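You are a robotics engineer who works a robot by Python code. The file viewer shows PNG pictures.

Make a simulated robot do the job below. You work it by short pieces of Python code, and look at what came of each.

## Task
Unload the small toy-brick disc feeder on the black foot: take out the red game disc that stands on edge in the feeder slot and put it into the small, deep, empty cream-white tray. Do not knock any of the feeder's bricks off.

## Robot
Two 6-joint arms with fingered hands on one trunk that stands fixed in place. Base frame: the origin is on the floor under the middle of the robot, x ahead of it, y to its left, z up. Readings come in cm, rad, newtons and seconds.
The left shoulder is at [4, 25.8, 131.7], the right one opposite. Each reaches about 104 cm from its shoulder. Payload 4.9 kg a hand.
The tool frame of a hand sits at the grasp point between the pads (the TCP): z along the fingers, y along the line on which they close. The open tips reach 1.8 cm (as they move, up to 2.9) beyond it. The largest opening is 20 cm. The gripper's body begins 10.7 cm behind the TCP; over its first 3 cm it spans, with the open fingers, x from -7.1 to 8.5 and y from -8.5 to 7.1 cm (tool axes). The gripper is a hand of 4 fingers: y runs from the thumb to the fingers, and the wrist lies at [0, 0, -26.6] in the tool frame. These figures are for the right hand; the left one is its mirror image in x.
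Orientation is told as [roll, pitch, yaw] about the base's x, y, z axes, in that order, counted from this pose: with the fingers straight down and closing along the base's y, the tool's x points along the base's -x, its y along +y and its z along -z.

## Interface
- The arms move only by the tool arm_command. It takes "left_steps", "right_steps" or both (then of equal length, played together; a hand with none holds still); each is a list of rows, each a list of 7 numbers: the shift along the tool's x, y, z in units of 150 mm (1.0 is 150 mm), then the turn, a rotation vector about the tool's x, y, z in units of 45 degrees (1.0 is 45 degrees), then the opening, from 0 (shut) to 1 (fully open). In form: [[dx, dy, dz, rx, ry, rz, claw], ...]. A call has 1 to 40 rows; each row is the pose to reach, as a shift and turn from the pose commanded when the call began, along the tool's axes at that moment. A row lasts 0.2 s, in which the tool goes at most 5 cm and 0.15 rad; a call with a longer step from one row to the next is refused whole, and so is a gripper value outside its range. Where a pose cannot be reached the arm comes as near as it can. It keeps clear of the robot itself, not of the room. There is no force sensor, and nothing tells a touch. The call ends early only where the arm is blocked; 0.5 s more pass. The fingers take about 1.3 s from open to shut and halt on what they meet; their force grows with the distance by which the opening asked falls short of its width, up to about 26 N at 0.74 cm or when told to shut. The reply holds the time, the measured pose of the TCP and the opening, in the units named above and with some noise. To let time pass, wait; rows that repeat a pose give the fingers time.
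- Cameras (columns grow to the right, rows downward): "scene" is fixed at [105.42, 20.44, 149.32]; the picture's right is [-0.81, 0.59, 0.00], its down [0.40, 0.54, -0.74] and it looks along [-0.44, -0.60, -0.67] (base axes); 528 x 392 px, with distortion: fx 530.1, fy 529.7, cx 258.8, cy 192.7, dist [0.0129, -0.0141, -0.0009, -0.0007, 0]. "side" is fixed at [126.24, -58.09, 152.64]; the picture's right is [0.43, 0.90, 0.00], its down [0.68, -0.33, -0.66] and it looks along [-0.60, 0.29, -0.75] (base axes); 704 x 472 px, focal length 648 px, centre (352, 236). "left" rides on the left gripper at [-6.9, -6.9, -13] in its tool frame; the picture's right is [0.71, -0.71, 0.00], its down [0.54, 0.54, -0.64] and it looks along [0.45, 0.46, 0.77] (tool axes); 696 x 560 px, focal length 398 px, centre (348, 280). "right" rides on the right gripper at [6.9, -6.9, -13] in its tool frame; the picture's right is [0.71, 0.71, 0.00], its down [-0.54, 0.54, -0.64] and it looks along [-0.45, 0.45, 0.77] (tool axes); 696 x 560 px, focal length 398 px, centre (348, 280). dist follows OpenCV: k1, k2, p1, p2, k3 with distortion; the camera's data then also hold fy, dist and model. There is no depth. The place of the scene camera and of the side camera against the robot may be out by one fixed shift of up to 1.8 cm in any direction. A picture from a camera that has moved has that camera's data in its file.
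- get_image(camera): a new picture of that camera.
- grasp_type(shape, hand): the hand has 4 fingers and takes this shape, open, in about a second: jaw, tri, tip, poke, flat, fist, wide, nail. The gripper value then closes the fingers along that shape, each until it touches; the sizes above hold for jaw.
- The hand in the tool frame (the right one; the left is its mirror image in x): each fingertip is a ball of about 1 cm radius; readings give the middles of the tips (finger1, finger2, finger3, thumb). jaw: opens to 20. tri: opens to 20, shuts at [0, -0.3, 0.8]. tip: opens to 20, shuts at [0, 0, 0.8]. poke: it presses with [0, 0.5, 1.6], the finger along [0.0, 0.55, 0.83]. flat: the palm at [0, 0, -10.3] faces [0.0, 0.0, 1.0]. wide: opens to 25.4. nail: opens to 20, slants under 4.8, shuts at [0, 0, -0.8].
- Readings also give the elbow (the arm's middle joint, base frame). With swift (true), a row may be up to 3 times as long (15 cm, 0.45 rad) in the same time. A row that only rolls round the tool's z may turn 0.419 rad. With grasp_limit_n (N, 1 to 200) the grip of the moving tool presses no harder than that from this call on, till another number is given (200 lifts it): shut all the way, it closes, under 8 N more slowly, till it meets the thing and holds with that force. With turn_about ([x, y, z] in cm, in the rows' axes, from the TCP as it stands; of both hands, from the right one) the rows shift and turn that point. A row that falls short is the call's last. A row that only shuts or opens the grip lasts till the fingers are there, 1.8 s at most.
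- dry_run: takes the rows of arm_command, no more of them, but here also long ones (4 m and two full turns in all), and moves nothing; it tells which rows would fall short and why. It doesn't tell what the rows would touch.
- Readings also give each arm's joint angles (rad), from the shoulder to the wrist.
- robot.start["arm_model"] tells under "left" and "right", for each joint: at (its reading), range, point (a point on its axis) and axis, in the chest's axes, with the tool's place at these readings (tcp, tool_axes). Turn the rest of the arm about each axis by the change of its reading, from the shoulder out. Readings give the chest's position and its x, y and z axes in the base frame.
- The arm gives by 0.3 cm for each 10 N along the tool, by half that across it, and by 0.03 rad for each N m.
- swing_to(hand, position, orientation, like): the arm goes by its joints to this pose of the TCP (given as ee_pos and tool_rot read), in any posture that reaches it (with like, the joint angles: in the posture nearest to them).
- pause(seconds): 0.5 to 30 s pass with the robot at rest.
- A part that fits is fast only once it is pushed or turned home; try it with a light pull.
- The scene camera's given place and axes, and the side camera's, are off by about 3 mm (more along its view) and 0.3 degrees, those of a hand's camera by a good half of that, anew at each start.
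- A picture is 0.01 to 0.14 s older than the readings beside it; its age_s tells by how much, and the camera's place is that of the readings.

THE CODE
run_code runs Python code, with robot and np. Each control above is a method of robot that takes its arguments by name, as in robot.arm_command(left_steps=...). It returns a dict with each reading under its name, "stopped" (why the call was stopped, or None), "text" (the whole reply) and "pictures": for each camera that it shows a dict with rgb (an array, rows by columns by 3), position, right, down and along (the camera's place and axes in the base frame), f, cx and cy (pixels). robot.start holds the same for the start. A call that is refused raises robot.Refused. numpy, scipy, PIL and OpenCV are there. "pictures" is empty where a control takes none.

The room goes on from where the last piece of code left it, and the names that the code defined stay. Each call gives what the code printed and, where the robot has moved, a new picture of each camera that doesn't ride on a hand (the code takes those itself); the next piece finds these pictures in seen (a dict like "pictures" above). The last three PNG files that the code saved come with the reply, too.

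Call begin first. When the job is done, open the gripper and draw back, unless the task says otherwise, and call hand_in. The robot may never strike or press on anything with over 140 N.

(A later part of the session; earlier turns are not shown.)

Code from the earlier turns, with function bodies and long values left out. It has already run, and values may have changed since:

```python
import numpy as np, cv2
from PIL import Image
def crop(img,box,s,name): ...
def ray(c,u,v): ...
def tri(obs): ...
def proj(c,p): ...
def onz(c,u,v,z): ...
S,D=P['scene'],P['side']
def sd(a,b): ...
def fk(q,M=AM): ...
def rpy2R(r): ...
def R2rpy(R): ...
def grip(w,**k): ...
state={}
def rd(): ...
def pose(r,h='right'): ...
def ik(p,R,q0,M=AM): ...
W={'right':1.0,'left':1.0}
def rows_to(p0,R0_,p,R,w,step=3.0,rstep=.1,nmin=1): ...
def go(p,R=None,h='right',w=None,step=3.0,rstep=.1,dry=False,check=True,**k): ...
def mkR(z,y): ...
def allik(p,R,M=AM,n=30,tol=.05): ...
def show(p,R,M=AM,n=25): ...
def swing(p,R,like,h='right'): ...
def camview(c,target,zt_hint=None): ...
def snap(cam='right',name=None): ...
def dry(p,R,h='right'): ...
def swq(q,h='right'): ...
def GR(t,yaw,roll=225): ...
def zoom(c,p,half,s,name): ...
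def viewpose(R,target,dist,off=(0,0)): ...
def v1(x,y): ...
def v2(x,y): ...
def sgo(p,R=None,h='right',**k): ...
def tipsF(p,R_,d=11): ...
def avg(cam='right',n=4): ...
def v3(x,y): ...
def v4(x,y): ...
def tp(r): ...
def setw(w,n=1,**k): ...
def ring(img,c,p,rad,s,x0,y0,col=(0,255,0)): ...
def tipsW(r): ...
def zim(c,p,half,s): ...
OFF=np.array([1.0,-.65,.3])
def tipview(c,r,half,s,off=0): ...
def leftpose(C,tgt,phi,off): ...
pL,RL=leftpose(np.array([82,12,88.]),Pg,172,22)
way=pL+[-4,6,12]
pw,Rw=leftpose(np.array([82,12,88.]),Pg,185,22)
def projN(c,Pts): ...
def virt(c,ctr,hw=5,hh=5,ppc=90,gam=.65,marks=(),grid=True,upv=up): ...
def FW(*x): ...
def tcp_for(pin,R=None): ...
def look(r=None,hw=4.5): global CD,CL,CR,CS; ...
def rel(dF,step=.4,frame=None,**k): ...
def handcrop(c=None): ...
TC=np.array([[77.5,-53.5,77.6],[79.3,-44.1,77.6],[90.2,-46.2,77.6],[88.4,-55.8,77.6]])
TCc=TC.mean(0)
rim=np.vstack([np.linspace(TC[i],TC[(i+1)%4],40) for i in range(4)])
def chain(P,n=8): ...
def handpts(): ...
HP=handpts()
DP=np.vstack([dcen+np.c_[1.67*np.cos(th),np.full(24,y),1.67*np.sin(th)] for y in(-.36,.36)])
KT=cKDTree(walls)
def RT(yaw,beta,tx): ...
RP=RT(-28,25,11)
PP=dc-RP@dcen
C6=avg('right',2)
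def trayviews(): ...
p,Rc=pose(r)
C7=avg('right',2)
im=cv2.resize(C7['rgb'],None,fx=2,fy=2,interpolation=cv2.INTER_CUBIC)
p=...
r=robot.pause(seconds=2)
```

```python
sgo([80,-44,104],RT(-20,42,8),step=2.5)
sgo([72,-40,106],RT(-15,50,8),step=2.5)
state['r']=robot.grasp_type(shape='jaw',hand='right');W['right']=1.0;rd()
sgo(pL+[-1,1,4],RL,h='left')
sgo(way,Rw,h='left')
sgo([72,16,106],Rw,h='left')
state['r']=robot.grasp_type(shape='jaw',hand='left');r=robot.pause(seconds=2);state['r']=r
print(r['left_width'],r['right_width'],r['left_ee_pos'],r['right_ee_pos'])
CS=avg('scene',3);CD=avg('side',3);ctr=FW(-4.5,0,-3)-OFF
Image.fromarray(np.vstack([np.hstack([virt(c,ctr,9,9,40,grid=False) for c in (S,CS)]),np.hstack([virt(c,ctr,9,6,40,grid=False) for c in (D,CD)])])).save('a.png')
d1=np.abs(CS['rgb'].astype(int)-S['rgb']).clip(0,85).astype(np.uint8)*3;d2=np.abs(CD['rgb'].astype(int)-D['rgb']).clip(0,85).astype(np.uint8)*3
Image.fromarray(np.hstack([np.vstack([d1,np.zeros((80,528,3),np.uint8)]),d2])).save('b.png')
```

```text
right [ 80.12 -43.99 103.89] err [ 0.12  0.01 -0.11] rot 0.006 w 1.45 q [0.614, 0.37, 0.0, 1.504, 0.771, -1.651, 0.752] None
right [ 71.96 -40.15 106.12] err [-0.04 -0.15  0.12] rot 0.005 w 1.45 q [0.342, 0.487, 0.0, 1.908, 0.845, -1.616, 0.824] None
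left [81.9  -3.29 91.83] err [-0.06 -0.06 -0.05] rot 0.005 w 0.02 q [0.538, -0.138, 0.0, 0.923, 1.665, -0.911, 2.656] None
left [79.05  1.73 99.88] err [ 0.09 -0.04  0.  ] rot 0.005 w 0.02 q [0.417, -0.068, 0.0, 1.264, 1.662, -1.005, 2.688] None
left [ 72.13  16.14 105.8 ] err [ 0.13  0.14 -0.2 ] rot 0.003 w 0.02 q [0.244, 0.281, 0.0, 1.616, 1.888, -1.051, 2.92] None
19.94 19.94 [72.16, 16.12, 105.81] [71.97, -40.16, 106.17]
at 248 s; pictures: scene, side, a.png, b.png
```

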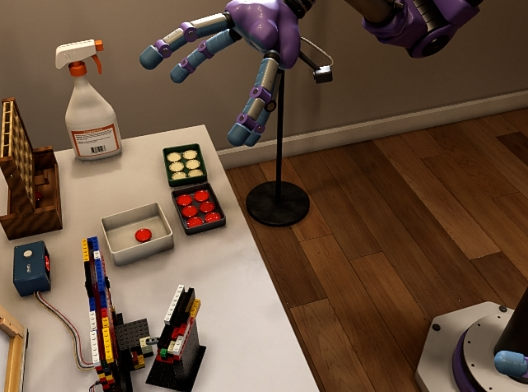

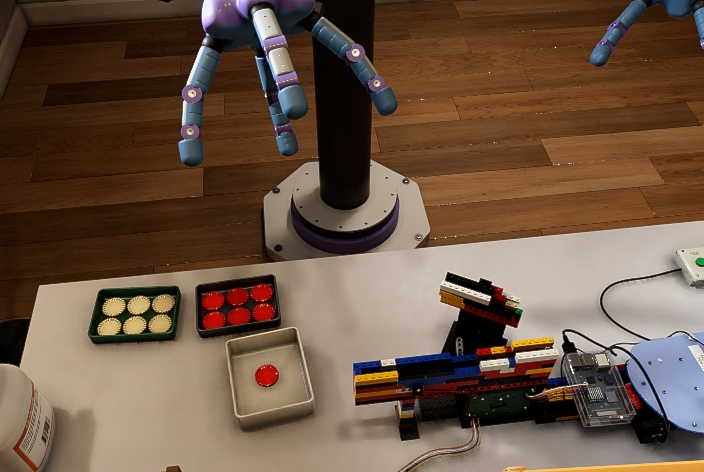

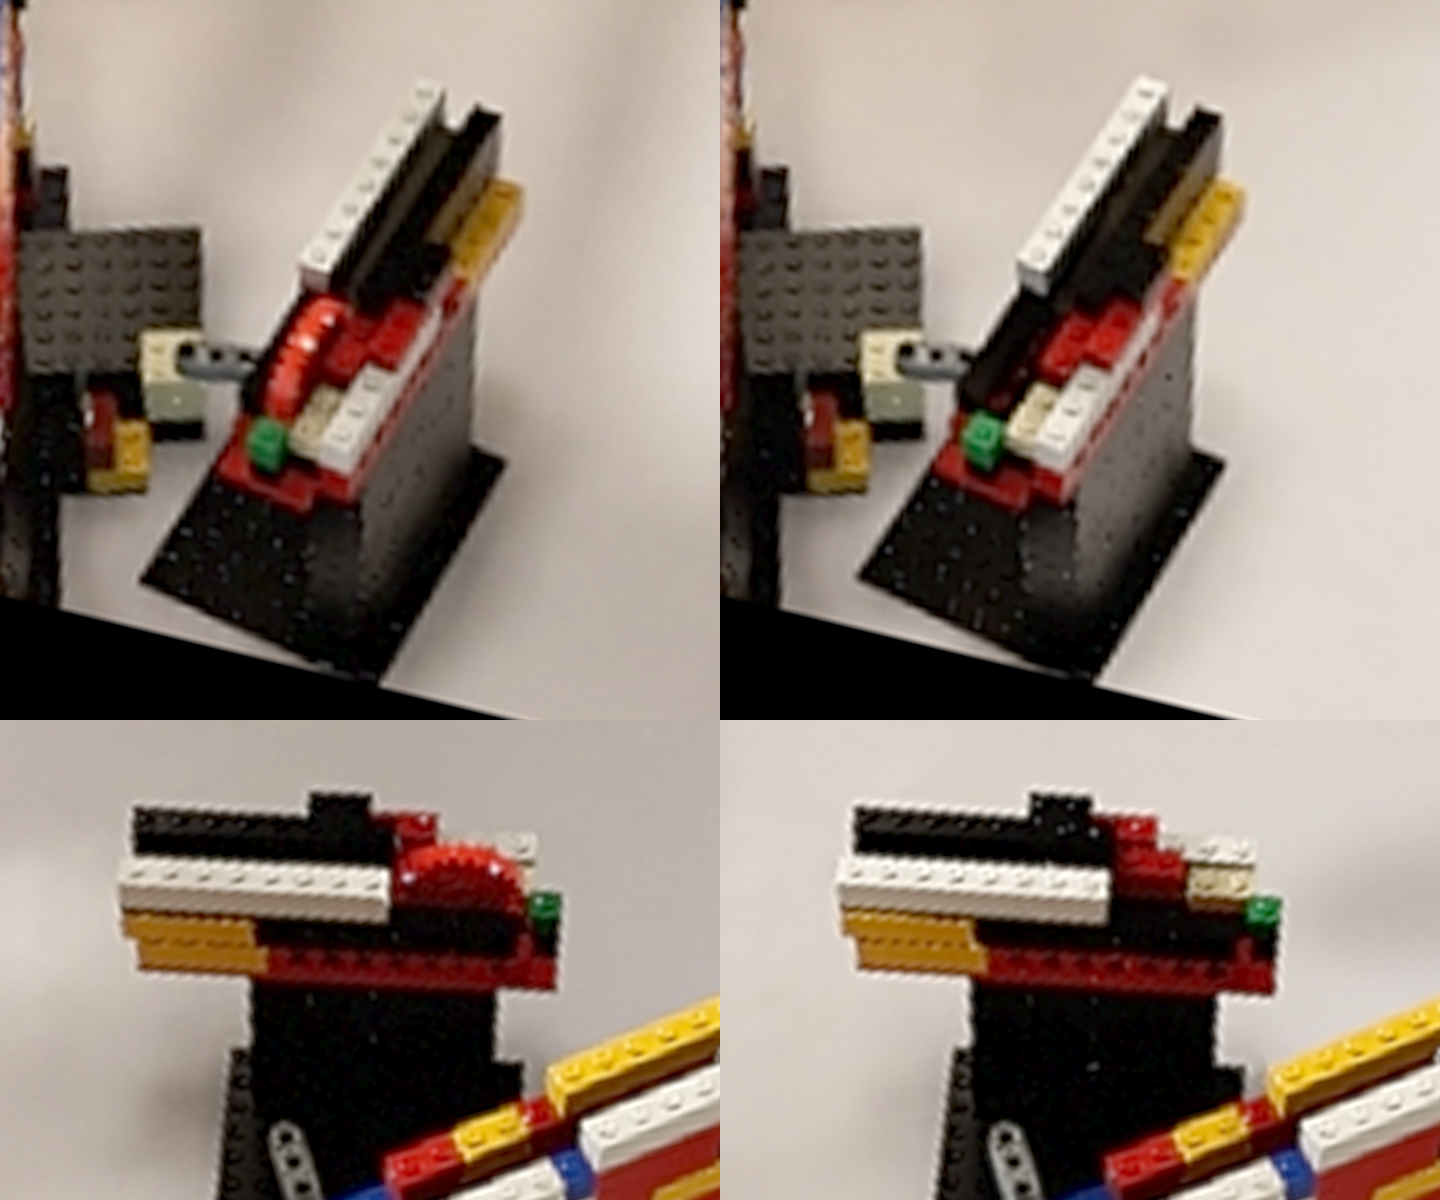

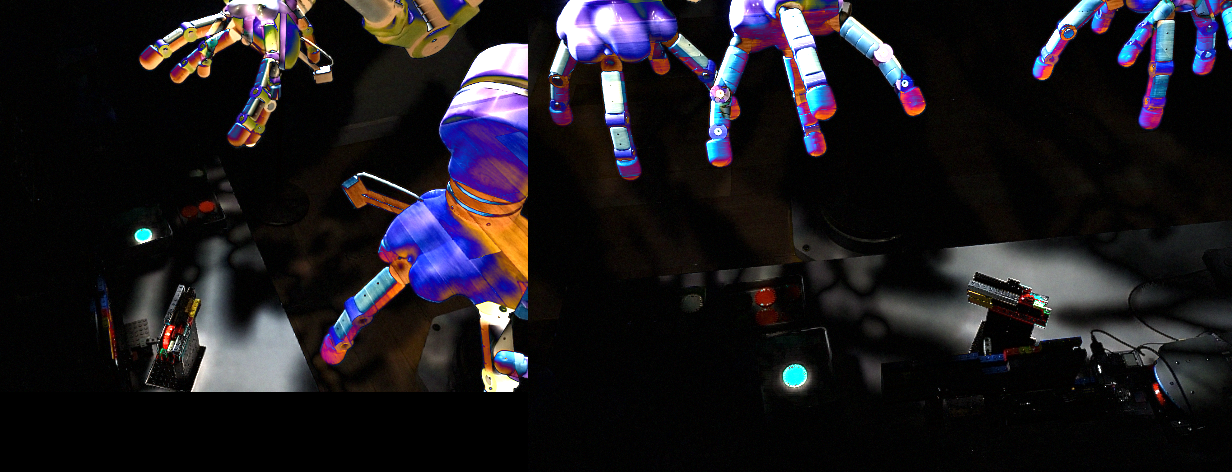

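Request:
hand_in()

```text
Handed in.
```

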